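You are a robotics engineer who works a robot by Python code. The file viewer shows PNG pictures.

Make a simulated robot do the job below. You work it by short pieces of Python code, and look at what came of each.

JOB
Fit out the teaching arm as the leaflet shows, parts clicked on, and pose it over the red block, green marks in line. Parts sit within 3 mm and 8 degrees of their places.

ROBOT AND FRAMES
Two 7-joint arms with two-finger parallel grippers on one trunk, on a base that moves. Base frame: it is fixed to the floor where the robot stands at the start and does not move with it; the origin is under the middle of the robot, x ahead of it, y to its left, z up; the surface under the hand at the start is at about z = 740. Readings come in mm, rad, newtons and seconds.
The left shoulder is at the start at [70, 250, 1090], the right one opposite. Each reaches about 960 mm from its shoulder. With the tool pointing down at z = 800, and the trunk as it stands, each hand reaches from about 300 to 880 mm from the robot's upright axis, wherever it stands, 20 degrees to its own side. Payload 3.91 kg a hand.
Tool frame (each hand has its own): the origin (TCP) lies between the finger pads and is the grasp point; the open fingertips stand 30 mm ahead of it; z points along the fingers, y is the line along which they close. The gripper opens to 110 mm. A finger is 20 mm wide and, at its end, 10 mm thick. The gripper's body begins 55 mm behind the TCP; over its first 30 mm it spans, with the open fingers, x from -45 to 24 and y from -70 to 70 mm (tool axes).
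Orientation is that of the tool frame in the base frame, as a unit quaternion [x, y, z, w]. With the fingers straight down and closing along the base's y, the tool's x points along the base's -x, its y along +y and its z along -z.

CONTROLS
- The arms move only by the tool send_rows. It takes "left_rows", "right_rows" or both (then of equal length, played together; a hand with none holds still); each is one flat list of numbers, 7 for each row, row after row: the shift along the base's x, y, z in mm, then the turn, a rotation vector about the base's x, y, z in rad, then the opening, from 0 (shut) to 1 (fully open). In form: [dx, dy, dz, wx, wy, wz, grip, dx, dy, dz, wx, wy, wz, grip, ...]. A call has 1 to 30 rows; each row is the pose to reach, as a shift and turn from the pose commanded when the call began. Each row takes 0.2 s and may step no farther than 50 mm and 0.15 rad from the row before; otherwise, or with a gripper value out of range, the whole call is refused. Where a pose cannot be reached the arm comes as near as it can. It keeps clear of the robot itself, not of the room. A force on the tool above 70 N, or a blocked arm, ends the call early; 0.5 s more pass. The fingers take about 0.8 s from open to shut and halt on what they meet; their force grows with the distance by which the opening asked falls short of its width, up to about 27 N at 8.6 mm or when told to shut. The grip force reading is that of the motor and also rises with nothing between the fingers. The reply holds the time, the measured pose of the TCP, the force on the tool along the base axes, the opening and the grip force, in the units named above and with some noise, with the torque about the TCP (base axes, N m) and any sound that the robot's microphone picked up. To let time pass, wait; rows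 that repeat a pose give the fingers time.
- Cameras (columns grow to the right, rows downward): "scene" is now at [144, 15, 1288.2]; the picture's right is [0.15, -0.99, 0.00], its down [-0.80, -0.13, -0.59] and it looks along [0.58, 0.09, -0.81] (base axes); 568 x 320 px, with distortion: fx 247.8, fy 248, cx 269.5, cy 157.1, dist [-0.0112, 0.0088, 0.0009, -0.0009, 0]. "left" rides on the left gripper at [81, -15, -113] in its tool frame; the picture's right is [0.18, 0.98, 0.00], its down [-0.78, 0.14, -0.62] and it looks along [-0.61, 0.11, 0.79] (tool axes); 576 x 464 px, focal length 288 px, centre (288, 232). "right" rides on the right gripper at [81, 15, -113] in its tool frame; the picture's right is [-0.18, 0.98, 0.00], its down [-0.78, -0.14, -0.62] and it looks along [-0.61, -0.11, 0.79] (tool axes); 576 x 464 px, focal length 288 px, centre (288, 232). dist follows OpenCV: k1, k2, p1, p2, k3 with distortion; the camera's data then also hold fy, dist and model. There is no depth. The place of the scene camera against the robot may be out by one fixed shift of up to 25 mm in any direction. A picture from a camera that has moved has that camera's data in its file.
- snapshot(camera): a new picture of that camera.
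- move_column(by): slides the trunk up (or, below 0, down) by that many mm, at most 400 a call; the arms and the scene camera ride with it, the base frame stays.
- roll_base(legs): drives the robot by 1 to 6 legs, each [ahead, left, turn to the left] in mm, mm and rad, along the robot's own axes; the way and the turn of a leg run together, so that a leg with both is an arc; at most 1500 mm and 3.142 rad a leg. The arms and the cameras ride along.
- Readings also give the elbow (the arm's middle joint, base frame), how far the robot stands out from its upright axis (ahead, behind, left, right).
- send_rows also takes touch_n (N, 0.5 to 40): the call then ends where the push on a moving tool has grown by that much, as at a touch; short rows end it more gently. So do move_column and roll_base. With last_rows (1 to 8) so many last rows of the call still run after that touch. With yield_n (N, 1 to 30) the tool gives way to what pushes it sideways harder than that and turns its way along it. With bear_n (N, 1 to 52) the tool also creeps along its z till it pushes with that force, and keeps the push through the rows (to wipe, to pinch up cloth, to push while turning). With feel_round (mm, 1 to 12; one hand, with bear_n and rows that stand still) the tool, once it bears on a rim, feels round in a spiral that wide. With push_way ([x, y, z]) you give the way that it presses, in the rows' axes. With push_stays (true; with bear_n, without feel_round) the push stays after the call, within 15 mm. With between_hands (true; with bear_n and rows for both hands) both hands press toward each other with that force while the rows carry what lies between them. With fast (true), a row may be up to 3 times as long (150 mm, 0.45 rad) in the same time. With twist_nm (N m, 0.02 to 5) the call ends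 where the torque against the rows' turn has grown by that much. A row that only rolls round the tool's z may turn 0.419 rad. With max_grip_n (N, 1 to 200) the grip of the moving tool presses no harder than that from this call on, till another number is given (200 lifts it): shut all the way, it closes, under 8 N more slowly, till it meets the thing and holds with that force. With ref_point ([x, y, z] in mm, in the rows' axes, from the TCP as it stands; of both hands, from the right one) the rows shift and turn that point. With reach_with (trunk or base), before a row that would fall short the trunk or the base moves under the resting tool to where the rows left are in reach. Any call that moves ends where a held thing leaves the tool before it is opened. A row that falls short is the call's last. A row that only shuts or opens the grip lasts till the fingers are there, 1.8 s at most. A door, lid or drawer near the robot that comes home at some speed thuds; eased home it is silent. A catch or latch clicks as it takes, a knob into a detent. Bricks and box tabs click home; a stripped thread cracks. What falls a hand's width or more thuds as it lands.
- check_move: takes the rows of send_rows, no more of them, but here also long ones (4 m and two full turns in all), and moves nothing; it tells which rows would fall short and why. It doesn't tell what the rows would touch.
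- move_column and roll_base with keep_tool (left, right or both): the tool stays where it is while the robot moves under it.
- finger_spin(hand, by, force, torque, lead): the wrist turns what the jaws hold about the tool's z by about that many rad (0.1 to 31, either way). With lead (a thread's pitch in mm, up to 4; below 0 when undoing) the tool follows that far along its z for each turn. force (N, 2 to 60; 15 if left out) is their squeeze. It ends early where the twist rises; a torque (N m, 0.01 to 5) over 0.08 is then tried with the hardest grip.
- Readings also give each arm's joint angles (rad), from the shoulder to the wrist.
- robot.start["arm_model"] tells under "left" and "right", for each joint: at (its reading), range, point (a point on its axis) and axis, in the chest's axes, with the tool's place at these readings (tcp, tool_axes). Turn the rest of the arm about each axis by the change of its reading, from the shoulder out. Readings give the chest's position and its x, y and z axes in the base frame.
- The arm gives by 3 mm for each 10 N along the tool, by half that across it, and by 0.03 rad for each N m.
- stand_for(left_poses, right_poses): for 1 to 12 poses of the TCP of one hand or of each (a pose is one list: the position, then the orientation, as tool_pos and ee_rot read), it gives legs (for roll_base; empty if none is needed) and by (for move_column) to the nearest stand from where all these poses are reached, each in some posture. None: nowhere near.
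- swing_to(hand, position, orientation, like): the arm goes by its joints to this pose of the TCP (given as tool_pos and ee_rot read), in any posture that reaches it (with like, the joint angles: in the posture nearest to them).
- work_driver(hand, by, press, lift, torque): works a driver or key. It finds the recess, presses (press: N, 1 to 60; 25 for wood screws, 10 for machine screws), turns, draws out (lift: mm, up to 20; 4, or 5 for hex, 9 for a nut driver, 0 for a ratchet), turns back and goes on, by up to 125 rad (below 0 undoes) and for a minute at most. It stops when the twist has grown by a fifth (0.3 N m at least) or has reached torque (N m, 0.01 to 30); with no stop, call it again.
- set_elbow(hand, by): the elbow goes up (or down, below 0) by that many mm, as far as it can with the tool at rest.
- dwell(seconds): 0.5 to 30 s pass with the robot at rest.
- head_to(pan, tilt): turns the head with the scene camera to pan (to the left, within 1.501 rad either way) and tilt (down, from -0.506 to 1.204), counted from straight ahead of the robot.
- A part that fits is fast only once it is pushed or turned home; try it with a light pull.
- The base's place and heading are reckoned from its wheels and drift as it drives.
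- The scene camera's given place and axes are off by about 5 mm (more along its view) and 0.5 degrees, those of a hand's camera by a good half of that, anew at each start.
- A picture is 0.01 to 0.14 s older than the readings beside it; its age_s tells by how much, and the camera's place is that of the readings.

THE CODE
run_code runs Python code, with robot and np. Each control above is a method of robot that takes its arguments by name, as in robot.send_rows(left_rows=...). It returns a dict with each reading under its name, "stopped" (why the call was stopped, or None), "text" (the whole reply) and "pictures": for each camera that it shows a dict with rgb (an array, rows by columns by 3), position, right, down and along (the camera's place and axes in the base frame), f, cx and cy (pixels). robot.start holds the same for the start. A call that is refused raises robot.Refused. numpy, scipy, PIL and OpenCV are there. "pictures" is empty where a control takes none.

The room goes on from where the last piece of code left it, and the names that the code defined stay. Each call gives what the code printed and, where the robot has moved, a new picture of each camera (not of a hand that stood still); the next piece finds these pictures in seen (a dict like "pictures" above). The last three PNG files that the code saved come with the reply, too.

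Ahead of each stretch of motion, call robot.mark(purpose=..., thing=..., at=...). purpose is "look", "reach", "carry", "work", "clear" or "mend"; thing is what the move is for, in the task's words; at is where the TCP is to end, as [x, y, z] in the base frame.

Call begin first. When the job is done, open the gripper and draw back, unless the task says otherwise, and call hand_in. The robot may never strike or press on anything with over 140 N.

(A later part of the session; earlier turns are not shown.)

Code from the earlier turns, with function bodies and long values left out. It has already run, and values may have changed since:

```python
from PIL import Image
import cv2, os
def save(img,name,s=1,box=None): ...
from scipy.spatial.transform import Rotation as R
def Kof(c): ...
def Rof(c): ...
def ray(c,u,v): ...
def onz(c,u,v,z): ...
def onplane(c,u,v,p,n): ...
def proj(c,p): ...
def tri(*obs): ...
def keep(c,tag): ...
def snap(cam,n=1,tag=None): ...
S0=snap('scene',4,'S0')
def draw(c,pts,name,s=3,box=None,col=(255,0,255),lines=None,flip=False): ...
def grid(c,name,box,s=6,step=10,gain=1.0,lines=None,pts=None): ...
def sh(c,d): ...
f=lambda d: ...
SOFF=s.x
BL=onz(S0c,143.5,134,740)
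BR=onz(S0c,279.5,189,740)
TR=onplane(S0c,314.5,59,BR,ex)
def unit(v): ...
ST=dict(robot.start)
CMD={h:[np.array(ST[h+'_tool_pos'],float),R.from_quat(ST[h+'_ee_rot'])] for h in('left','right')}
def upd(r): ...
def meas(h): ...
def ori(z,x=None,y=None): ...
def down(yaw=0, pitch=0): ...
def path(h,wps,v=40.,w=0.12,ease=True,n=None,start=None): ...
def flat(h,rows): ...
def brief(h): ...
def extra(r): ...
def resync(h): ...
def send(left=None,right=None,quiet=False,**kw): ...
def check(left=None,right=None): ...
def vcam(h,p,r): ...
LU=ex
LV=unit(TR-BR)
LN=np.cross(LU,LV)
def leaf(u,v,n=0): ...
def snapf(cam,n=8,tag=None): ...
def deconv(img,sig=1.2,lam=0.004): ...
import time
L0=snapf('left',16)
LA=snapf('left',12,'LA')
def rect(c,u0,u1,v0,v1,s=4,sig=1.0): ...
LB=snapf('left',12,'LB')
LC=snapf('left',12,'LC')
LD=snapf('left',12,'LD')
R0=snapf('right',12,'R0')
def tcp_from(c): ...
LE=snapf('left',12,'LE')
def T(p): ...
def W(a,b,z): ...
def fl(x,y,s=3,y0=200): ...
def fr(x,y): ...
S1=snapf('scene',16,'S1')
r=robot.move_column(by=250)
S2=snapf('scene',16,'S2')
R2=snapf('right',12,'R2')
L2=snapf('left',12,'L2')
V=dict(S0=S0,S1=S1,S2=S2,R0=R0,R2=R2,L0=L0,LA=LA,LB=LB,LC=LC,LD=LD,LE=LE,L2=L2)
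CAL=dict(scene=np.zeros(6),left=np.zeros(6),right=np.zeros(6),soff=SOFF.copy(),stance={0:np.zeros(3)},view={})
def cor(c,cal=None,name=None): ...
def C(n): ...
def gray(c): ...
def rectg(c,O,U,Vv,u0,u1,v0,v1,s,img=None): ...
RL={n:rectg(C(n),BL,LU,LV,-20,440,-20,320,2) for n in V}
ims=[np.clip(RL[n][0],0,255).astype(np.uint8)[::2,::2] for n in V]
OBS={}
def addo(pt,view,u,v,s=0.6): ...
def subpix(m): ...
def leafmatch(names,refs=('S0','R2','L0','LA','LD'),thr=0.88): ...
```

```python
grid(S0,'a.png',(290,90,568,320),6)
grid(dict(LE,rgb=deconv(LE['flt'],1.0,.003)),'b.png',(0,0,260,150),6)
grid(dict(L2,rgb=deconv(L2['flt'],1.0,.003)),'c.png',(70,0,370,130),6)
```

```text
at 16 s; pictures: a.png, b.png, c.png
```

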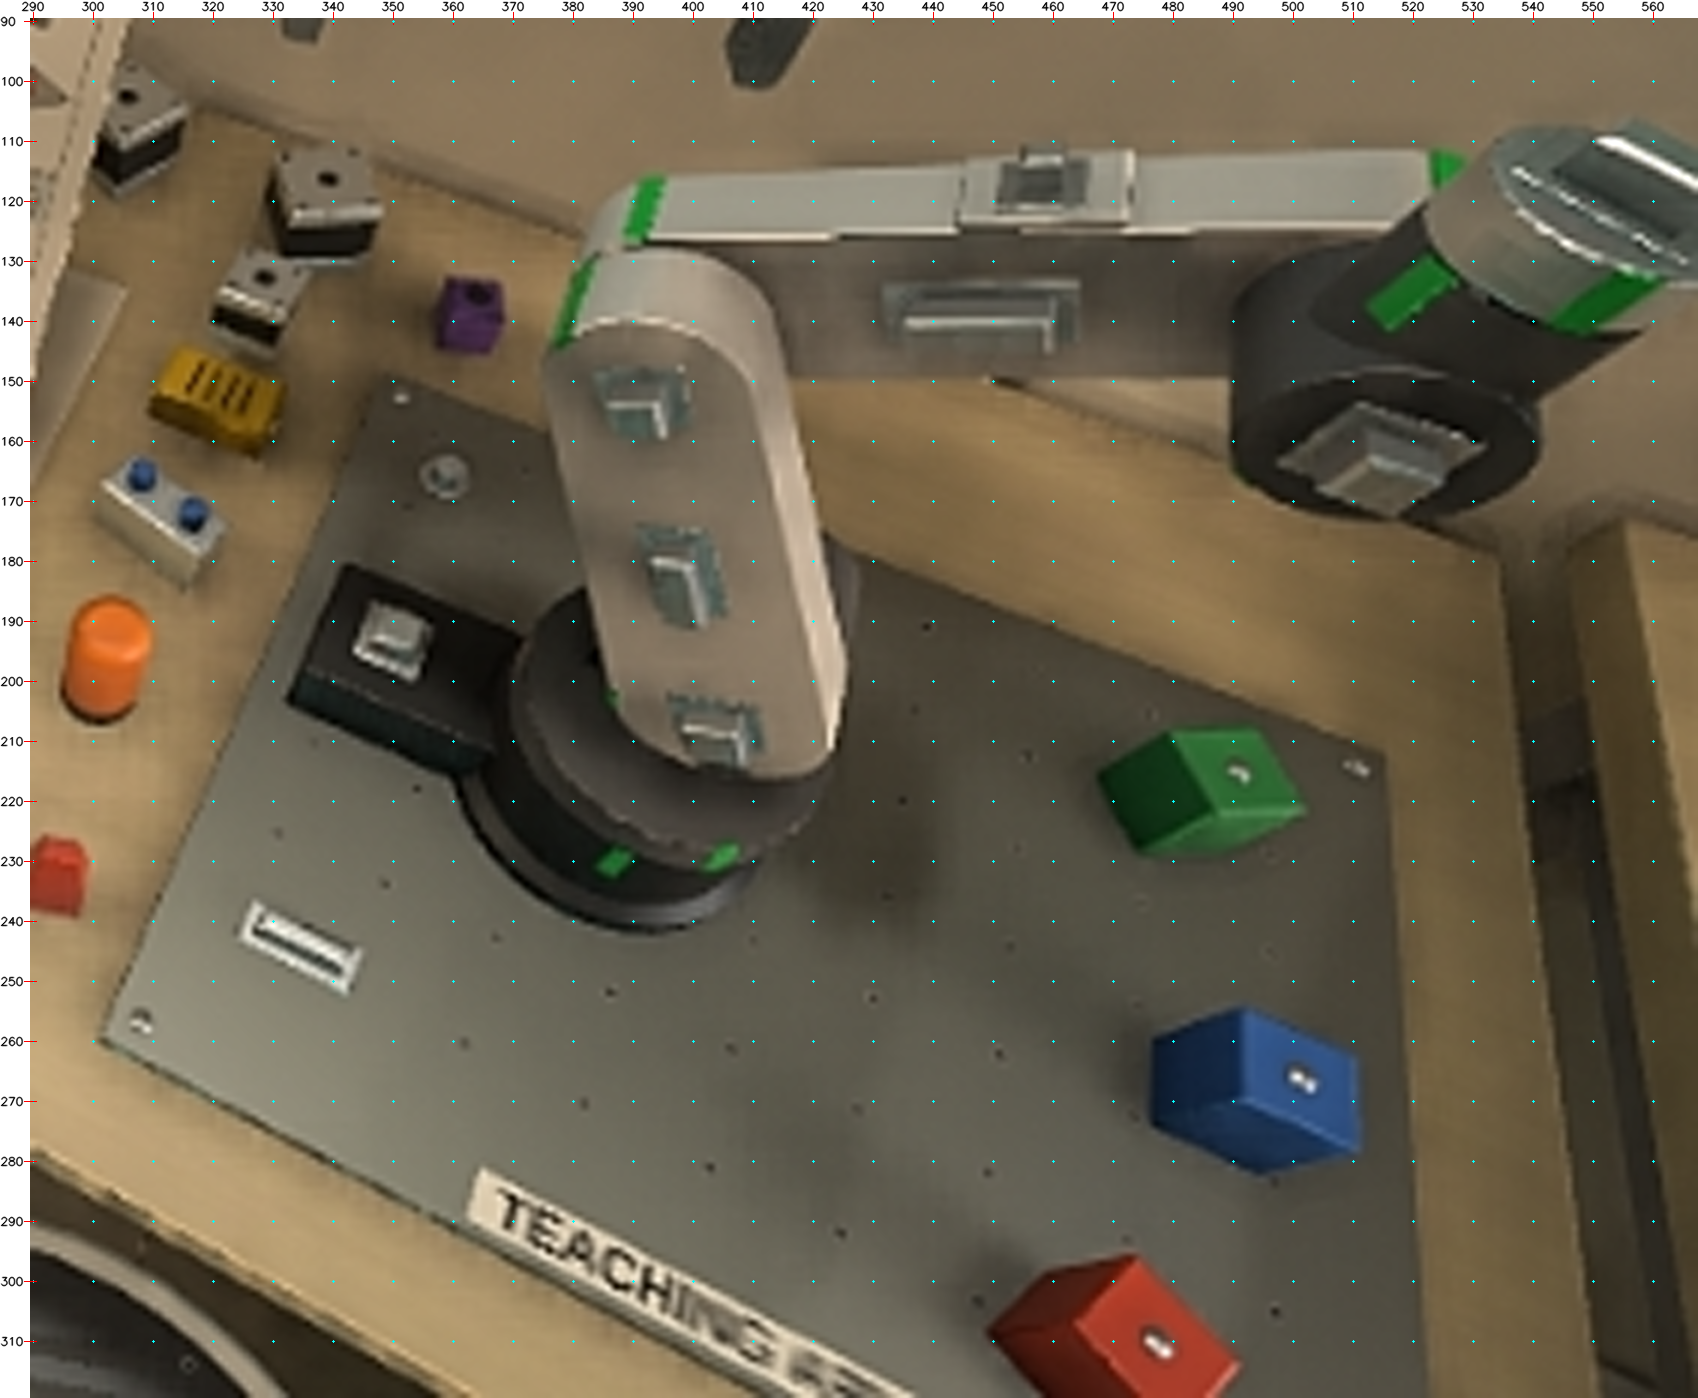

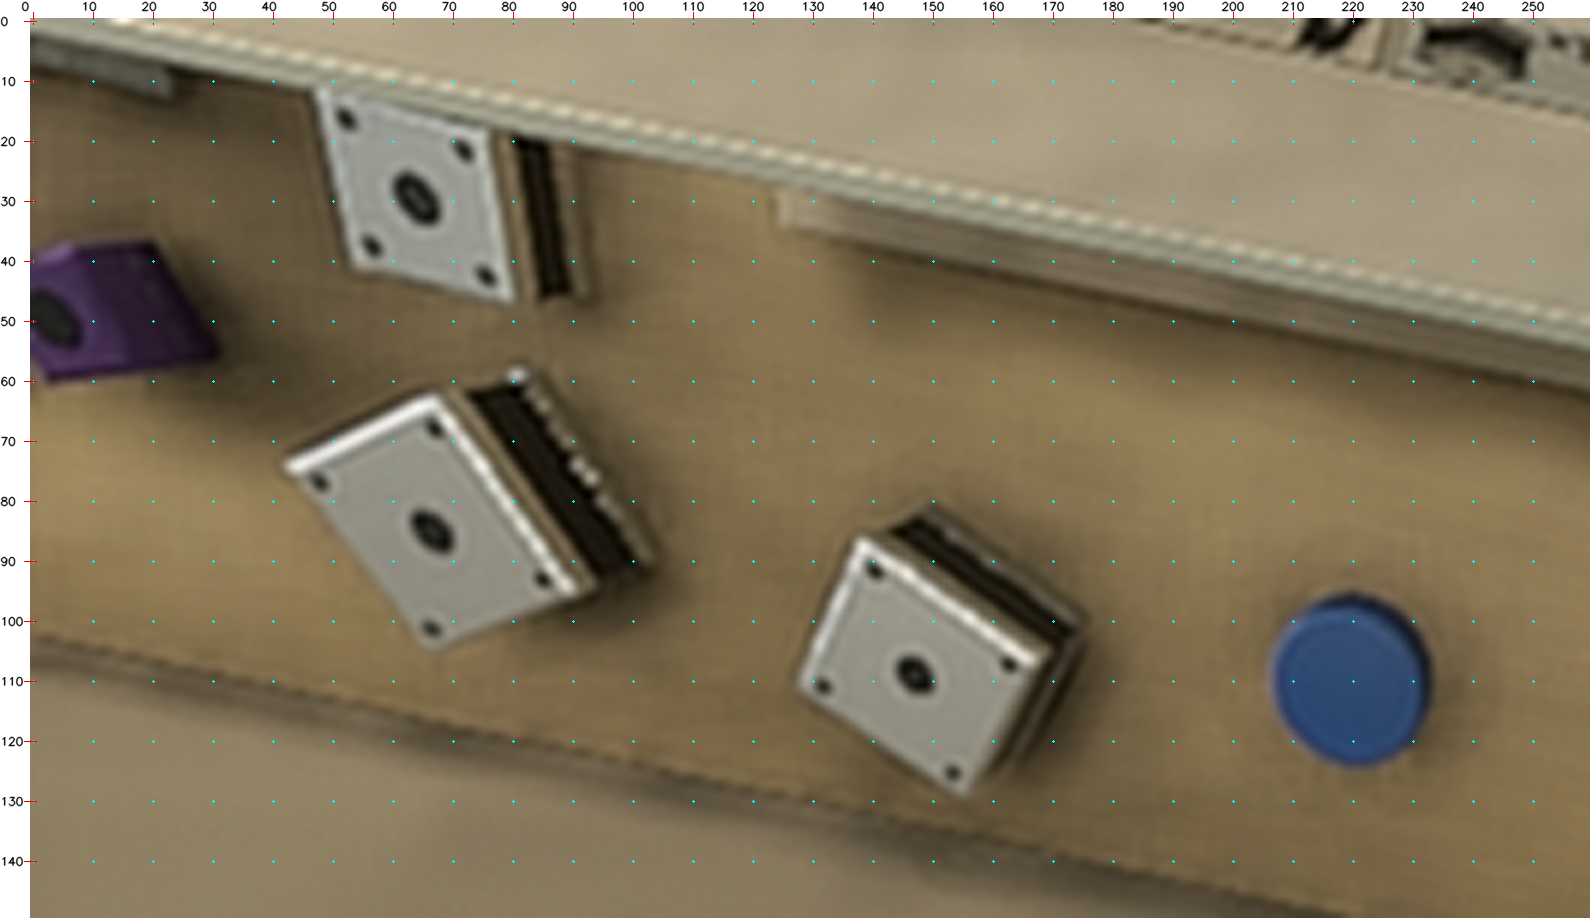

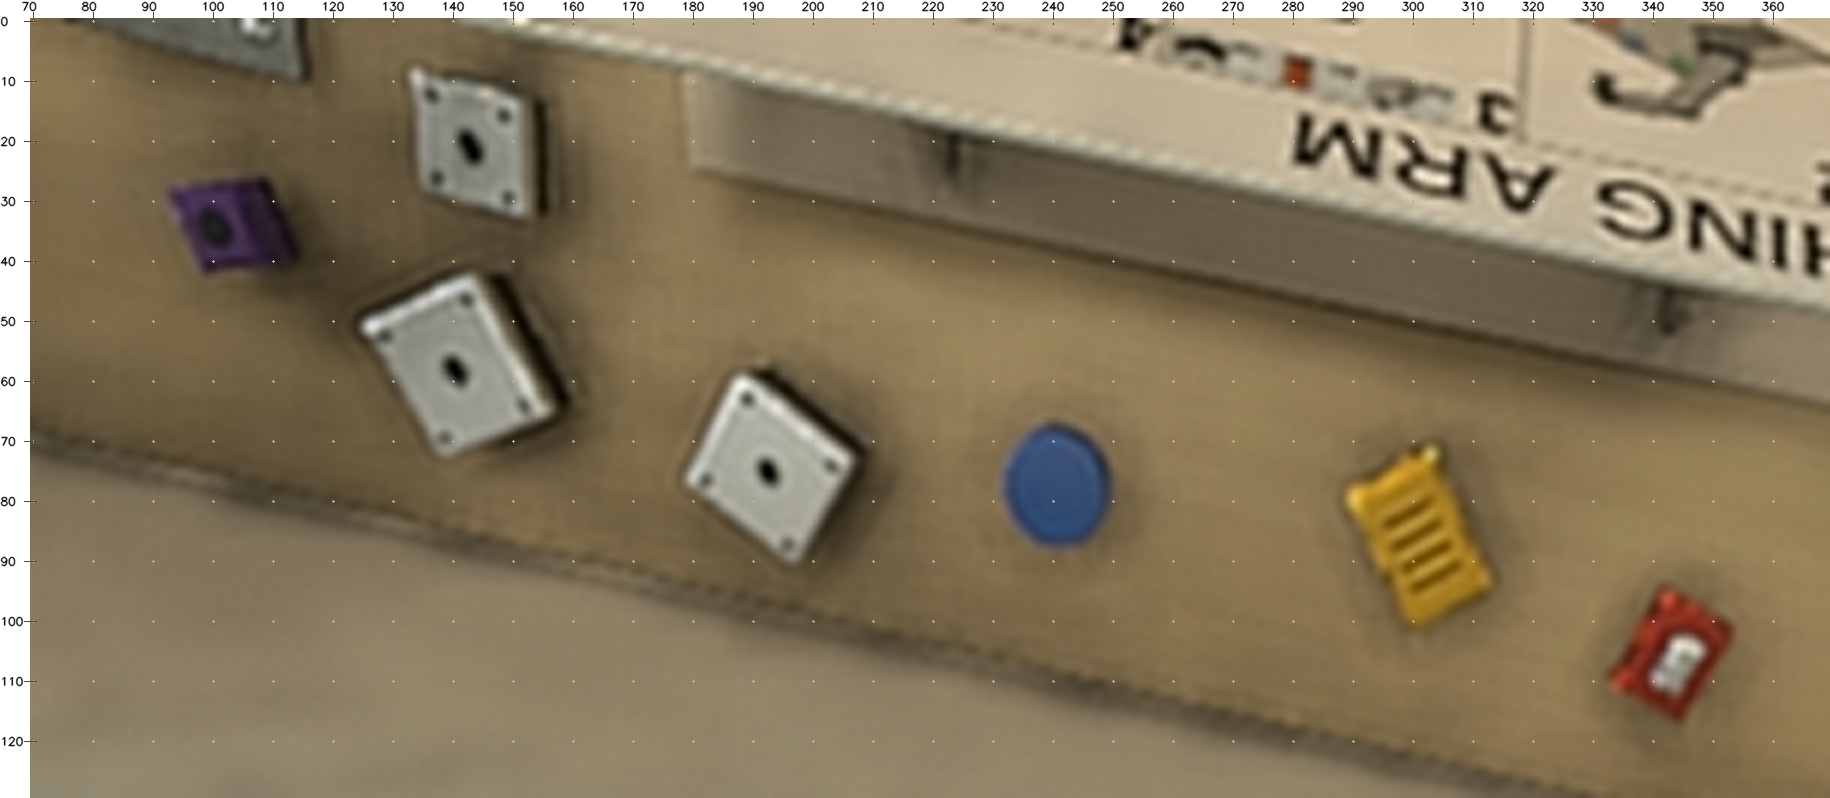

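```python
from scipy.sparse import lil_matrix
def blob(n,u,v,r=3,sign=-1):
    g=cv2.cvtColor(V[n]['flt'].astype(np.float32),cv2.COLOR_RGB2GRAY)*sign
    for it in range(4):
        x0,y0=int(round(u)),int(round(v)); k=int(np.ceil(r))+2
        xs=np.arange(max(x0-k,0),min(x0+k+1,g.shape[1]));ys=np.arange(max(y0-k,0),min(y0+k+1,g.shape[0]))
        X,Y=np.meshgrid(xs,ys); p=g[Y,X]; d=np.hypot(X-u,Y-v)
        bg=np.median(p[(d>r)&(d<r+1.6)]); w=np.clip(p-bg,0,None)*(d<=r+.3); w=np.clip(w-.25*w.max(),0,None)
        if w.sum()==0: break
        u,v=(w*X).sum()/w.sum(),(w*Y).sum()/w.sum()
    return u,v
def addb(pt,d,sign=-1,r=3,s=0.35):
    for n,q in d.items():
        rr=q[2] if len(q)>2 else r
        u,v=blob(n,q[0],q[1],rr,sign) if rr else q[:2]
        addo(pt,n,u,v,s if rr else .7)
addb('mA',dict(S0=(305.8,102.5,2),S1=(135.6,154.2,2),S2=(164.8,202.2,2),R0=(370.2,227,4),R2=(345.6,161.2),LE=(147,109,4.5),L2=(192.6,75)))
addb('mB',dict(S0=(339.2,116.3,2),S1=(176,149.2,2),S2=(195.4,197.2,2),R0=(307,215,4),R2=(301.4,151.2),LE=(66.6,85,4.5),L2=(140.4,58.2)))
addb('mS1',dict(S0=(328.6,132.6,2),S1=(174.6,168.6,2),S2=(195.4,214.6,2),R0=(319.8,175.8,4),R2=(309.6,121.4),LE=(64,29.6,5),L2=(143,21)))
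addb('purp',dict(S0=(364.4,135.6,2),S2=(219.2,199.6,2),R0=(256.4,190.6,4),R2=(266.6,133.6),L2=(100.4,34.8,3.5)))
addb('scrBL',dict(S0=(351.4,152.8),S1=(205,172.2),S2=(219.2,216.6),R0=(270,151.2,3),R2=(276,105.2)),1,2,.6)
addb('scrBR',dict(S0=(510.6,214.4),S1=(330.2,146),S2=(318,192.8),R2=(93.6,76)),1,2,.6)
addb('scrFL',dict(S0=(308,256.8,0),S1=(220.2,290.2,0),S2=(234.2,313.2,0)))
addb('greenscr',dict(S0=(491.2,215.4,0),S1=(319.8,155.2,0),S2=(308.3,204,0),R2=(111.5,51.3,0)))
addb('bluescr',dict(S0=(501.6,266.2,0),S1=(342.6,184.8,0),S2=(324.9,230,0)))
addb('redscr',dict(S0=(477.6,310.4,0),S1=(347.8,225.2,0)))
addb('btn1',dict(S0=(308.2,165,0),S2=(196,250.5,0),R0=(349.8,80.7,0),R2=(327.2,54,0)))
addb('btn2',dict(S0=(316.6,171.6,0),S2=(204.6,250.8,0),R0=(330.4,70,0),R2=(314.8,47,0)))
addb('footR',dict(S0=(305.6,134.6,0),S1=(155,183,0),S2=(180.2,225.6,0),R0=(357.2,167.2,0),R2=(336.6,117.4,0),LE=(124.4,34,0),L2=(179.4,23.6,0)))
addb('d_a',dict(S0=(354,218),S1=(238.2,225),S2=(246.2,261.8)),-1,1.5,.5)
addb('d_b',dict(S0=(386.2,251.8),S1=(259.2,237),S2=(262.2,271.4)),-1,1.5,.5)
addb('d_c',dict(R0=(263.8,78),R2=(272.6,53.2)),-1,2,.4)
addb('d_d',dict(R0=(260.6,111.4),R2=(270.2,76.2)),-1,2,.4)
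addb('gm_elbF',dict(S0=(392,121.2,0),S1=(203,134.2,0),S2=(223.8,209.6,0),R0=(207.6,99,0),R2=(255.2,46.5,0)))
addb('gm_wrF',dict(S2=(274.8,179.8,0),R2=(112,28.5,0)))
addb('gm_baseFix',dict(S0=(387,230.2,0),S1=(265,215.6,0),S2=(266.3,256.6,0)))
addb('gm_baseTur',dict(S0=(404.6,229.4,0),S1=(275.2,206.2,0),S2=(273.7,249.6,0)))
addb('gm_rollFix',dict(S0=(519.6,135.2,0),S1=(278.8,102,0),S2=(275.3,198.2,0)))
addb('gm_rollFl',dict(S0=(552.5,137,0),S1=(292.4,94,0),S2=(283.8,195.9,0)))
addb('st_wrist',dict(S0=(515.5,166.8,0),S1=(290.8,123.3,0),S2=(283.3,208,0)))
addb('st_base',dict(S0=(350,191,0),S1=(220.8,205.8,0),S2=(233.6,248.6,0),R0=(255,35.5,0)))
addb('st_beacon',dict(S0=(359.5,165,0),S1=(217.2,178.5,0),R0=(251.3,128,0),R2=(263.8,86.5,0)))
addb('st_purple',dict(S0=(458.3,111.6,0),S1=(242.3,103.3,0),S2=(250.6,192.7,0),R2=(184.6,39,0)))
addb('st_flange',dict(S1=(287,77.6,0),S2=(281.2,185.2,0)))
PT={}
def ba(fixpts=(),verbose=True,extra_res=None,viewsig=(0.4,0.0012)):
    views=sorted({n for o in OBS.values() for n in o}); pts=[p for p,o in OBS.items() if len(o)>=2]
    stances=sorted(k for k in CAL['stance'] if k!=0)
    for p in pts:
        if p not in PT: PT[p]=tri(*[(C(n),o[0],o[1]) for n,o in OBS[p].items()])[0]
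    x0=np.concatenate([CAL['scene'],CAL['left'],CAL['right'],CAL['soff']]+[CAL['stance'][k] for k in stances]+[CAL['view'].get(n,np.zeros(6)) for n in views]+[PT[p] for p in pts])
    iS=21;iV=iS+3*len(stances);iP=iV+6*len(views); pi={p:i for i,p in enumerate(pts)}
    per={n:([pi[p] for p in pts if n in OBS[p]],np.array([OBS[p][n] for p in pts if n in OBS[p]]).reshape(-1,3)) for n in views}
    def unpack(x): return dict(scene=x[:6],left=x[6:12],right=x[12:18],soff=x[18:21],stance={0:np.zeros(3),**{k:x[iS+3*i:iS+3*i+3] for i,k in enumerate(stances)}},view={n:x[iV+6*i:iV+6*i+6] for i,n in enumerate(views)})
    psig=np.concatenate([[4,4,7,.009,.009,.009],[2.2,2.2,3.5,.005,.005,.005]*2,[15]*3,[30,30,.05]*len(stances),([viewsig[0]]*3+[viewsig[1]]*3)*len(views)])
    def res(x):
        cal=unpack(x);X=x[iP:].reshape(-1,3);out=[x[:iP]/psig]
        for n in views:
            idx,o=per[n]
            if not idx: continue
            r=((np.atleast_2d(proj(cor(V[n],cal,n),X[idx]))-o[:,:2])/o[:,2:]).ravel()
            out.append(np.sign(r)*np.sqrt(2*1.5**2*(np.sqrt(1+(r/1.5)**2)-1)))
        if extra_res: out.append(extra_res(cal))
        return np.concatenate(out)
    r0=res(x0); Sp=lil_matrix((len(r0),len(x0)),dtype=int); 
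    for i in range(iP): Sp[i,i]=1
    k=iP
    for j,n in enumerate(views):
        ci={'scene':0,'left':6,'right':12}[V[n]['cam']]
        for i in per[n][0]:
            Sp[k:k+2,ci:ci+6]=1;Sp[k:k+2,18:iV]=1;Sp[k:k+2,iV+6*j:iV+6*j+6]=1;Sp[k:k+2,iP+3*i:iP+3*i+3]=1;k+=2
    Sp[k:,:iV]=1
    from scipy.optimize._numdiff import approx_derivative,group_columns
    import scipy.sparse.linalg as sla, scipy.sparse as sps
    Sp=Sp.tocsr(); grp=group_columns(Sp); x=x0.copy(); step=np.concatenate([psig*0+np.where(psig<.1,1e-6,1e-3),np.full(len(x0)-iP,1e-3)]); lam=1e-6
    for it in range(15):
        r=res(x); J=approx_derivative(res,x,method='2-point',abs_step=step,f0=r,sparsity=(Sp,grp))
        H=(J.T@J).toarray(); g=J.T@r
        while True:
            dx=-np.linalg.solve(H+lam*np.diag(np.diag(H))+1e-9*np.eye(len(x)),g); r2=res(x+dx)
            if r2@r2<=r@r or lam>1e3: break
            lam*=10
        x=x+dx; lam=max(lam/10,1e-9)
        if r@r-r2@r2<0.01: break
    cov=np.linalg.inv(H+1e-9*np.eye(len(x))); sd=np.sqrt(np.diag(cov))
    cal=unpack(x); CAL.update({k:cal[k] for k in cal})
    global PSD; PSD={}
    for p in pts: PT[p]=x[iP+3*pi[p]:iP+3*pi[p]+3]; PSD[p]=sd[iP+3*pi[p]:iP+3*pi[p]+3]
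    if verbose:
        print('cost',r2@r2,'n',len(r2)-len(x))
        for i,k in enumerate(('scene','left','right')): print(k,CAL[k][:3],CAL[k][3:]*1000,'sd',sd[6*i:6*i+3],sd[6*i+3:6*i+6]*1000)
        print('soff',CAL['soff'],sd[18:21],CAL['stance'])
        for n in views:
            idx,o=per[n]
            if idx: print(n,len(idx),'rms %.2f'%np.sqrt(np.mean((np.atleast_2d(proj(C(n),np.array([PT[pts[i]] for i in idx])))-o[:,:2])**2)),CAL['view'][n][:3],CAL['view'][n][3:]*1000)
t=time.time();ba();print(time.time()-t)
for p in PT:
    if not p.startswith('lf_'): print(p,PT[p],PSD[p],T(PT[p]),{n:round(float(np.linalg.norm(proj(C(n),PT[p])-o[:2])),1) for n,o in OBS[p].items()})
```

```text
cost 480.94721305016105 n 1494
scene [ 7.511 -0.069  0.327] [-6.989 -1.937  1.148] sd [1.212 3.094 3.963] [1.519 1.559 1.537]
left [-1.926 -0.405 -4.826] [ 3.77  -1.904  0.871] sd [1.345 0.743 0.552] [1.487 1.198 1.064]
right [ 3.001 -1.232 -1.626] [ 1.465  2.531 -0.805] sd [1.371 0.846 0.865] [1.634 1.567 1.538]
soff [ -0.714  13.863 -13.027] [1.556 1.884 5.017] {0: array([0., 0., 0.])}
L0 113 rms 0.72 [ 0.425  0.323 -0.273] [-0.36   0.551 -1.189]
L2 23 rms 0.17 [ 0.026  0.007 -0.084] [0.374 0.431 0.054]
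LA 39 rms 0.17 [ 0.261 -0.454  0.153] [0.552 0.258 0.586]
LB 34 rms 0.25 [0.611 0.336 0.046] [-0.69   1.293 -0.171]
LC 45 rms 0.19 [-0.763 -0.493 -0.588] [ 0.737  0.038 -0.919]
LD 87 rms 1.03 [-0.358  0.355  0.437] [-0.526 -1.58   1.476]
LE 14 rms 0.22 [-0.267 -0.088  0.245] [ 0.13  -1.102  0.213]
R0 54 rms 0.12 [0.174 0.03  0.036] [-0.51   0.833 -0.252]
R2 178 rms 0.13 [-0.075 -0.07  -0.057] [ 0.594 -0.687  0.206]
S0 193 rms 0.27 [ 0.039 -0.046  0.113] [ 0.254 -0.09   0.132]
S1 91 rms 0.21 [-0.    -0.07  -0.056] [-0.307 -0.337 -0.148]
S2 182 rms 0.65 [ 0.036  0.115 -0.056] [-0.072  0.392  0.037]
0.9786298274993896
mA [700.064   2.242 782.208] [0.852 1.422 0.921] [394.926 140.706  42.208] {'S0': 0.2, 'S1': 0.2, 'S2': 0.1, 'R0': 0.2, 'R2': 0.1, 'LE': 0.0, 'L2': 0.0}
mB [659.448 -92.957 781.845] [0.892 1.429 0.943] [381.942  38.023  41.845] {'S0': 0.1, 'S1': 0.1, 'S2': 0.1, 'R0': 0.1, 'R2': 0.0, 'LE': 0.1, 'L2': 0.1}
mS1 [601.434 -66.311 773.988] [0.832 1.399 0.939] [318.848  47.758  33.988] {'S0': 0.1, 'S1': 0.1, 'S2': 0.1, 'R0': 0.1, 'R2': 0.1, 'LE': 0.0, 'L2': 0.1}
purp [ 613.493 -162.435  765.395] [1.011 1.485 1.349] [356.777 -41.386  25.395] {'S0': 0.1, 'S2': 0.1, 'R0': 0.0, 'R2': 0.1, 'L2': 0.1}
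scrBL [ 563.145 -131.509  749.155] [1.695 1.555 3.254] [299.883 -25.435   9.155] {'S0': 0.3, 'S1': 0.3, 'S2': 0.1, 'R0': 0.2, 'R2': 0.2}
scrBR [ 444.55  -480.294  747.212] [1.604 2.84  3.203] [ 281.366 -393.366    7.212] {'S0': 0.2, 'S1': 0.3, 'S2': 0.4, 'R2': 0.2}
scrFL [282.353 -34.653 749.718] [ 3.187  1.621 12.011] [ 3.3   -9.201  9.718] {'S0': 0.1, 'S1': 0.2, 'S2': 0.1}
greenscr [ 412.624 -400.605  788.11 ] [1.473 2.522 3.064] [ 228.832 -325.471   48.11 ] {'S0': 0.0, 'S1': 0.3, 'S2': 0.1, 'R2': 0.2}
bluescr [ 310.42  -382.602  789.258] [2.644 5.319 7.012] [ 125.607 -336.153   49.258] {'S0': 0.1, 'S1': 0.2, 'S2': 0.0}
redscr [ 230.852 -318.889  785.53 ] [ 2.78   8.847 13.386] [  31.629 -296.673   45.53 ] {'S0': 0.2, 'S1': 0.2}
btn1 [485.867 -19.088 778.175] [1.208 1.52  3.503] [194.766  61.517  38.175] {'S0': 0.4, 'S2': 0.1, 'R0': 0.3, 'R2': 0.1}
btn2 [471.284 -40.032 776.622] [1.133 1.482 3.478] [186.477  37.379  36.622] {'S0': 0.4, 'S2': 0.1, 'R0': 0.2, 'R2': 0.1}
footR [612.983  -8.058 742.674] [0.949 1.489 1.515] [313.998 106.945   2.674] {'S0': 0.3, 'S1': 0.7, 'S2': 0.3, 'R0': 0.1, 'R2': 0.8, 'LE': 0.8, 'L2': 0.2}
d_a [ 381.748 -130.922  747.033] [3.35  2.129 7.611] [125.263 -74.561   7.033] {'S0': 0.1, 'S1': 0.2, 'S2': 0.1}
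d_b [ 260.898 -118.251  932.882] [2.131 2.144 5.094] [  5.565 -95.479 192.882] {'S0': 3.3, 'S1': 0.4, 'S2': 12.1}
d_c [ 470.339 -119.339  746.349] [ 1.801  1.785 12.022] [207.294 -39.153   6.349] {'R0': 0.1, 'R2': 0.1}
d_d [ 508.245 -132.34   746.855] [2.018 1.755 8.555] [247.311 -41.273   6.855] {'R0': 0.0, 'R2': 0.0}
gm_elbF [ 436.415 -122.553  997.706] [0.91  1.388 1.412] [175.547 -51.537 257.706] {'S0': 0.3, 'S1': 0.2, 'S2': 0.4, 'R0': 0.3, 'R2': 0.5}
gm_wrF [ 395.359 -240.169 1073.553] [1.056 2.249 3.547] [ 168.28  -175.9    333.553] {'S2': 1.1, 'R2': 0.4}
gm_baseFix [ 347.432 -183.389  788.828] [3.551 3.18  8.594] [ 106.632 -134.421   48.828] {'S0': 0.2, 'S1': 0.3, 'S2': 0.1}
gm_baseTur [ 346.366 -209.325  806.748] [3.346 3.399 7.783] [ 112.712 -159.656   66.748] {'S0': 0.0, 'S1': 0.0, 'S2': 0.0}
gm_rollFix [ 356.94  -216.468 1072.645] [2.141 2.322 2.095] [ 124.838 -163.63   332.645] {'S0': 0.4, 'S1': 0.4, 'S2': 0.1}
gm_rollFl [ 343.632 -228.885 1088.054] [1.972 2.326 1.877] [ 115.44  -179.217  348.054] {'S0': 0.1, 'S1': 0.3, 'S2': 0.2}
st_wrist [ 338.302 -227.095 1042.739] [2.315 2.72  2.709] [ 109.824 -178.956  302.739] {'S0': 0.5, 'S1': 0.9, 'S2': 1.0}
st_base [ 424.314 -114.82   788.245] [1.04  1.5   2.662] [161.791 -47.415  48.245] {'S0': 1.0, 'S1': 0.2, 'S2': 0.6, 'R0': 0.3}
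st_beacon [ 524.37  -148.769  752.853] [1.72  1.669 3.681] [267.319 -52.656  12.853] {'S0': 0.2, 'S1': 0.3, 'R0': 0.7, 'R2': 0.8}
st_purple [ 414.905 -186.186 1046.49 ] [1.032 1.516 1.352] [ 172.29  -118.628  306.49 ] {'S0': 1.0, 'S1': 2.1, 'S2': 0.7, 'R2': 0.3}
st_flange [ 361.566 -233.242 1102.015] [2.846 2.566 2.76 ] [ 133.882 -178.495  362.015] {'S1': 0.2, 'S2': 0.3}
at 16 s; pictures: none, as the robot has not moved
```

```python
def prune(th=1.5,prefix=('lf_','d_')):
    k=0
    for p in list(OBS):
        if p in PT and p.startswith(prefix):
            e=max(np.linalg.norm(proj(C(n),PT[p])-o[:2]) for n,o in OBS[p].items())
            if e>th: del OBS[p];del PT[p];k+=1
    print('pruned',k)
prune()
addb('st_elbow',dict(S0=(391.3,156.6,0),S1=(218.3,161.3,0),S2=(234.3,229.6,0)))
addb('st_cov1',dict(S0=(397.2,184.2,0),S1=(241.5,179.2,0),S2=(250.3,235.6,0)))
addb('st_shoulder',dict(S0=(403.5,210.8,0),S1=(262.5,194,0),S2=(264.3,241.8,0)))
addb('st_cov2',dict(S0=(447.5,142.3,0),S1=(248.6,127,0),S2=(255.8,206.5,0)))
addb('st_box',dict(S0=(334.5,243.5,0),S1=(236,258.2,0),S2=(244.8,288.8,0)))
ba(verbose=False)
YAW=np.degrees(np.arctan2(*(PT['scrBL']-PT['scrBR'])[[1,0]]))-90; print(YAW)
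GA=np.array([np.cos(np.radians(YAW)),np.sin(np.radians(YAW)),0]);GB=np.cross([0,0,1],GA);GZ=np.array([0,0,1.])
G0=GA*(PT['st_base']@GA)+GB*(PT['st_shoulder']@GB)+GZ*740
def G(p): q=np.array(p)-G0; return np.array([q@GA,q@GB,q@GZ]).T
def GW(a,b,z): return G0+GA*a+GB*b+GZ*z
print(G0)
for p in PT:
    if not p.startswith('lf_'): print(p,G(PT[p]).round(1),PSD[p].round(1),{n:round(float(np.linalg.norm(proj(C(n),PT[p])-o[:2])),1) for n,o in OBS[p].items()})
lp=np.array([PT[p] for p in PT if p.startswith('lf_')]); m=lp.mean(0); n_=np.linalg.svd(lp-m)[2][2]; n_*=np.sign(n_@LN); print(n_,(m-BL)@LN,np.std((lp-m)@n_))
# face-on pictures of the arm
def ortho(n,O,U,Vv,u0,u1,v0,v1,s=4,step=20):
    c=C(n); img=deconv(c['flt'],1.0,.003) if c['cam']=='left' else c['rgb']
    im,q=rectg(c,O,U,Vv,u0,u1,v0,v1,s,img); im=np.ascontiguousarray(im)
    im=cv2.copyMakeBorder(im,18,0,30,0,cv2.BORDER_CONSTANT,value=(255,255,255))
    for x in range(-(-int(u0)//step)*step,int(u1),step):
        X=int(round((x-u0)*s))+30; cv2.line(im,(X,12),(X,24),(255,0,0),1); cv2.putText(im,str(x),(X-12,10),0,.38,(0,0,0),1,cv2.LINE_AA)
        for y in range(-(-int(v0)//step)*step,int(v1),step):
            Y=int(round((v1-y)*s))+18; cv2.circle(im,(X,Y),1,(0,255,255),-1)
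    for y in range(-(-int(v0)//step)*step,int(v1),step):
        Y=int(round((v1-y)*s))+18; cv2.line(im,(24,Y),(36,Y),(255,0,0),1); cv2.putText(im,str(y),(0,Y+4),0,.38,(0,0,0),1,cv2.LINE_AA)
    return im
Image.fromarray(np.hstack([ortho(n,GW(-30,0,0),-GB,GZ,-130,110,20,380,2.5) for n in('S0','S1','S2')])).save('a.png')
```

```text
pruned 4
-18.779399558212447
[ 395.02  -200.851  740.   ]
mA [223.5 290.5  42.1] [0.9 1.4 0.9] {'S0': 0.2, 'S1': 0.2, 'S2': 0.1, 'R0': 0.2, 'R2': 0.1, 'LE': 0.1, 'L2': 0.0}
mB [215.7 187.3  41.7] [0.9 1.4 0.9] {'S0': 0.1, 'S1': 0.1, 'S2': 0.1, 'R0': 0.1, 'R2': 0.0, 'LE': 0.1, 'L2': 0.1}
mS1 [152.2 193.8  33.8] [0.8 1.4 0.9] {'S0': 0.1, 'S1': 0.1, 'S2': 0.1, 'R0': 0.1, 'R2': 0.1, 'LE': 0.0, 'L2': 0.1}
purp [194.5 106.7  25.2] [1.  1.5 1.4] {'S0': 0.2, 'S2': 0.1, 'R0': 0.0, 'R2': 0.1, 'L2': 0.1}
scrBL [136.9 119.7   9. ] [1.7 1.6 3.3] {'S0': 0.2, 'S1': 0.3, 'S2': 0.1, 'R0': 0.2, 'R2': 0.2}
scrBR [ 136.9 -248.7    7.1] [1.6 2.8 3.2] {'S0': 0.2, 'S1': 0.3, 'S2': 0.4, 'R2': 0.2}
scrFL [-160.3  121.     9.6] [ 3.2  1.6 12. ] {'S0': 0.1, 'S1': 0.2, 'S2': 0.1}
greenscr [  81.  -183.6   48. ] [1.5 2.5 3.1] {'S0': 0.1, 'S1': 0.3, 'S2': 0.1, 'R2': 0.2}
bluescr [ -21.7 -199.4   49.3] [2.6 5.3 7. ] {'S0': 0.1, 'S1': 0.2, 'S2': 0.0}
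redscr [-117.6 -164.6   45.6] [ 2.8  8.8 13.4] {'S0': 0.2, 'S1': 0.3}
btn1 [ 27.5 201.3  38.1] [1.2 1.5 3.5] {'S0': 0.4, 'S2': 0.1, 'R0': 0.3, 'R2': 0.1}
btn2 [ 20.4 176.8  36.5] [1.1 1.5 3.5] {'S0': 0.4, 'S2': 0.1, 'R0': 0.2, 'R2': 0.1}
footR [144.3 252.7   2.5] [1.  1.5 1.5] {'S0': 0.3, 'S1': 0.7, 'S2': 0.3, 'R0': 0.1, 'R2': 0.8, 'LE': 0.8, 'L2': 0.2}
d_a [-35.1  61.9   6.9] [3.4 2.1 7.6] {'S0': 0.1, 'S1': 0.2, 'S2': 0.1}
d_c [ 45.  101.4   6.3] [ 1.8  1.8 12. ] {'R0': 0.1, 'R2': 0.1}
d_d [ 85.1 101.3   6.8] [2.  1.8 8.6] {'R0': 0.0, 'R2': 0.0}
gm_elbF [ 13.9  87.4 257.7] [0.9 1.4 1.4] {'S0': 0.3, 'S1': 0.2, 'S2': 0.4, 'R0': 0.3, 'R2': 0.5}
gm_wrF [ 12.9 -37.2 333.6] [1.1 2.2 3.5] {'S2': 1.1, 'R2': 0.4}
gm_baseFix [-50.7   1.1  48.7] [3.5 3.2 8.6] {'S0': 0.2, 'S1': 0.3, 'S2': 0.1}
gm_baseTur [-43.4 -23.8  66.7] [3.3 3.4 7.8] {'S0': 0.0, 'S1': 0.0, 'S2': 0.0}
gm_rollFix [-31.1 -27.2 332.6] [2.1 2.3 2.1] {'S0': 0.4, 'S1': 0.5, 'S2': 0.2}
gm_rollFl [-39.7 -43.2 348. ] [2.  2.3 1.9] {'S0': 0.1, 'S1': 0.3, 'S2': 0.2}
st_wrist [-45.3 -43.2 302.7] [2.3 2.7 2.7] {'S0': 0.5, 'S1': 0.9, 'S2': 1.0}
st_base [-0.  90.8 48.1] [1.  1.5 2.7] {'S0': 1.0, 'S1': 0.2, 'S2': 0.5, 'R0': 0.3}
st_beacon [105.7  90.9  12.7] [1.7 1.7 3.7] {'S0': 0.1, 'S1': 0.3, 'R0': 0.7, 'R2': 0.8}
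st_purple [ 14.   20.2 306.4] [1.  1.5 1.4] {'S0': 1.0, 'S1': 2.1, 'S2': 0.7, 'R2': 0.3}
st_flange [-21.3 -41.6 361.9] [2.8 2.6 2.8] {'S1': 0.2, 'S2': 0.3}
st_elbow [-34.4  70.9 238.1] [3.1 2.  4. ] {'S0': 1.4, 'S1': 0.5, 'S2': 1.0}
st_cov1 [-31.8  37.5 175.3] [3.5 2.5 5.6] {'S0': 0.5, 'S1': 0.8, 'S2': 0.6}
st_shoulder [-33.4  -0.  111.6] [3.7 3.3 7.3] {'S0': 0.7, 'S1': 0.6, 'S2': 0.9}
st_cov2 [ -4.7  12.9 270.5] [2.8 2.3 3.1] {'S0': 0.6, 'S1': 0.8, 'S2': 0.2}
st_box [-106.2   81.     0.7] [ 3.8  2.1 11.5] {'S0': 0.2, 'S1': 0.3, 'S2': 0.2}
[-0.832  0.238  0.501] 5.223280315970079 0.2022438584716558
at 16 s; pictures: a.png
```

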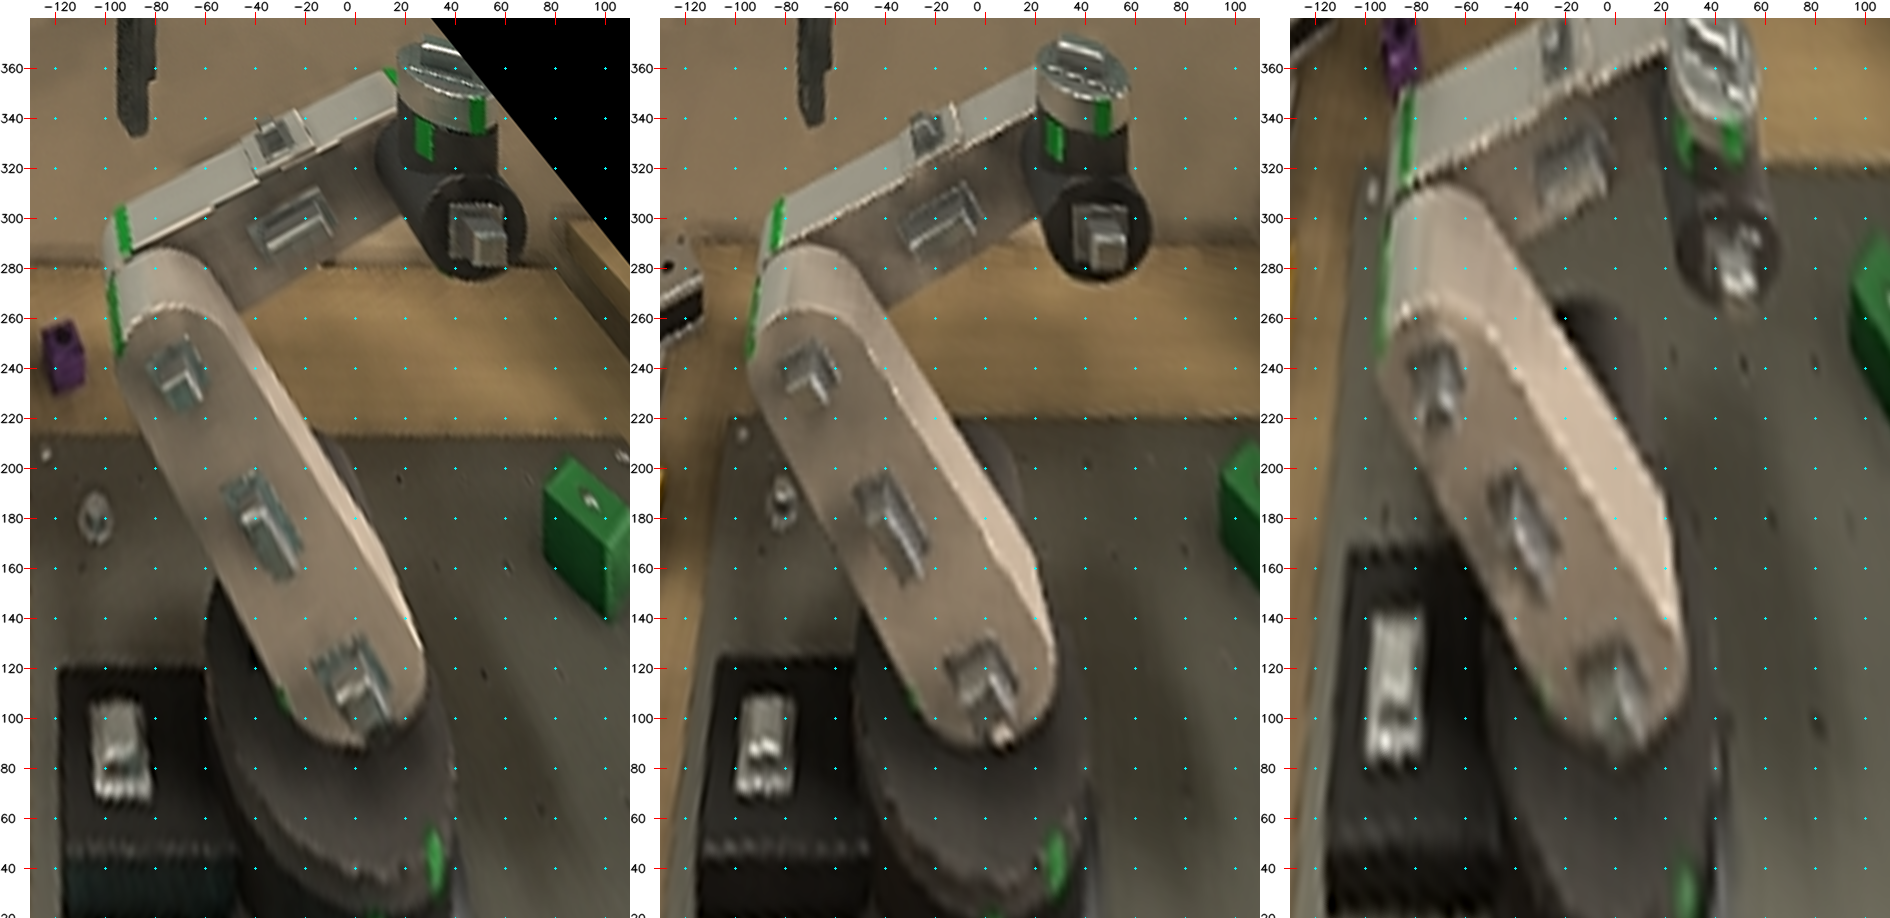

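```python
AM=robot.start['arm_model']
def skew(w): return np.array([[0,-w[2],w[1]],[w[2],0,-w[0]],[-w[1],w[0],0]])
class Arm:
    def __init__(s,h):
        m=AM[h]; s.h=h; s.q0=np.array(m['at']); s.lim=np.array(m['range']); s.P=np.array(m['point']); s.A=np.array([unit(a) for a in m['axis']])
        s.tcp=np.array(m['tcp']); M=np.array(m['tool_axes']).T; u,_,vt=np.linalg.svd(M); s.M=u@vt
        s.K=[skew(a) for a in s.A]; s.K2=[k@k for k in s.K]
    def fk(s,q,chest):
        Rm=chest[1].copy(); t=chest[0].copy(); Ps=[];As=[]
        for i in range(7):
            Ps.append(Rm@s.P[i]+t); As.append(Rm@s.A[i]); d=q[i]-s.q0[i]
            Ri=np.eye(3)+np.sin(d)*s.K[i]+(1-np.cos(d))*s.K2[i]
            t=t+Rm@(s.P[i]-Ri@s.P[i]); Rm=Rm@Ri
        return Rm@s.tcp+t,Rm@s.M,np.array(Ps),np.array(As)
    def ik(s,p,r,q,chest,it=60,pull=None,k=0.0):
        q=np.array(q,float); Mt=r.as_matrix()
        for i in range(it):
            x,M,Ps,As=s.fk(q,chest); e=np.r_[(p-x)/300,R.from_matrix(Mt@M.T).as_rotvec()]
            J=np.vstack([np.cross(As,x-Ps).T/300,As.T])
            if np.linalg.norm(e)<3e-4 and (pull is None or i>8): break
            free=np.ones(7)
            for rep in range(3):
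                Jf=J*free; Ji=Jf.T@np.linalg.inv(Jf@Jf.T+1e-4*np.eye(6)); dq=Ji@e
                if pull is not None and i<=8: dq+=free*((np.eye(7)-Ji@Jf)@(k*(pull-q)))
                bad=((q<=s.lim[:,0]+1e-6)&(dq<0))|((q>=s.lim[:,1]-1e-6)&(dq>0))
                if not (bad&(free>0)).any(): break
                free[bad]=0
            q=np.clip(q+dq*min(1,0.3/(np.abs(dq).max()+1e-9)),s.lim[:,0],s.lim[:,1])
        return q,np.linalg.norm(e)
ARM={h:Arm(h) for h in('left','right')}
def chest_now(): return np.array(ST['chest position'],float),np.array(ST['chest axes'],float).T
for h in ARM:
    x,M,Ps,As=ARM[h].fk(ST[h+'_joint angles'],chest_now()); print(h,x,meas(h)[0],Ps[3],ST[h+'_elbow'],np.linalg.norm(Ps[3]-Ps[1]),np.linalg.norm(Ps[5]-Ps[3]),np.linalg.norm(x-Ps[5]))
for n,uv in(('R2',(84,139)),('R2',(200,155)),('R2',(300,169)),('R2',(492,198)),('LE',(0,102)),('LE',(200,145)),('LE',(394,187)),('LE',(440,100)),('S0',(92,165)),('S0',(290,279)),('S0',(534,181)),('S0',(549,310)),('L0',(500,39))):
    p=onz(C(n),*uv,740); print(n,uv,T(p).round(0),G(p).round(0))
# wall foot on the floor
for n,uv in(('LE',(445,119)),('LE',(575,153)),('L2',(400,97)),('L2',(570,137)),('S0',(72,92)),('S0',(131,128))):
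    print('skirting',[T(onz(C(n),*uv,z)).round(0) for z in(0,100)])
print('leaflet',G(BL),G(BR),G(TR),G(TR+BL-BR))
print('base rim',[onz(C('S0'),*uv,z).round(0) for uv in((275,287),) for z in(200,300)])
```

```text
left [ 691.01   202.966 1344.813] [ 694.5  203.2 1341.1] [ 417.27   430.892 1431.492] [414.4, 431.6, 1430.9] 400.50039561526233 370.5592893558215 190.00677710236735
right [ 486.957  -98.397 1285.307] [ 490.7  -98.6 1281.6] [ 423.081 -442.321 1351.515] [422.4, -441.2, 1351.1] 400.53628780468904 370.58243773024844 190.00517846938007
R2 (84, 139) [ 419. -459.    0.] [ 278. -307.    0.]
R2 (200, 155) [ 432. -197.    0.] [277. -45.   0.]
R2 (300, 169) [444.  44.   0.] [277. 197.   0.]
R2 (492, 198) [475. 559.   0.] [283. 712.   0.]
LE (0, 102) [437. -96.   0.] [277.  57.   0.]
LE (200, 145) [453. 203.   0.] [278. 356.   0.]
LE (394, 187) [472. 553.   0.] [280. 706.   0.]
LE (440, 100) [319. 563.   0.] [127. 708.   0.]
S0 (92, 165) [-14. 578.   0.] [-207.  706.    0.]
S0 (290, 279) [-48.   8.   0.] [-212.  136.    0.]
S0 (534, 181) [ 412. -459.    0.] [ 270. -308.    0.]
S0 (549, 310) [ 105. -442.    0.] [ -37. -306.    0.]
L0 (500, 39) [-15. 581.   0.] [-208.  710.    0.]
skirting [array([ 491., 1009., -740.]), array([ 471.,  951., -640.])]
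skirting [array([ 527., 1643., -740.]), array([ 504., 1533., -640.])]
skirting [array([ 486.,  894., -740.]), array([ 470.,  855., -640.])]
skirting [array([ 517., 1827., -740.]), array([ 498., 1724., -640.])]
skirting [array([ 605., 2060., -740.]), array([ 546., 1899., -640.])]
skirting [array([ 505., 1367., -740.]), array([ 454., 1261., -640.])]
leaflet [-60.208 663.69    0.   ] [-38.919 243.162   0.   ] [103.787 250.387 264.708] [ 82.498 670.915 264.708]
base rim [array([295.,  25., 200.]), array([281.,  25., 300.])]
at 16 s; pictures: none, as the robot has not moved
```

```python
for nm,c in (('S0',S0),): pass
a=ortho('S0',GW(0,0,0),-GB,GA,-680,-130,-190,20,3.2)
Image.fromarray(a).save('a.png')
b=np.vstack([ortho(n,GW(0,0,z),-GB,GA,-680,-80,130,290,3) for n,z in(('LE',15),('L2',15))])
Image.fromarray(b).save('b.png')
Image.fromarray(np.hstack([ortho('R0',GW(0,0,z),-GB,GA,-330,-60,-70,280,3) for z in(20,42)])).save('c.png')
```

```text
at 16 s; pictures: a.png, b.png, c.png
```

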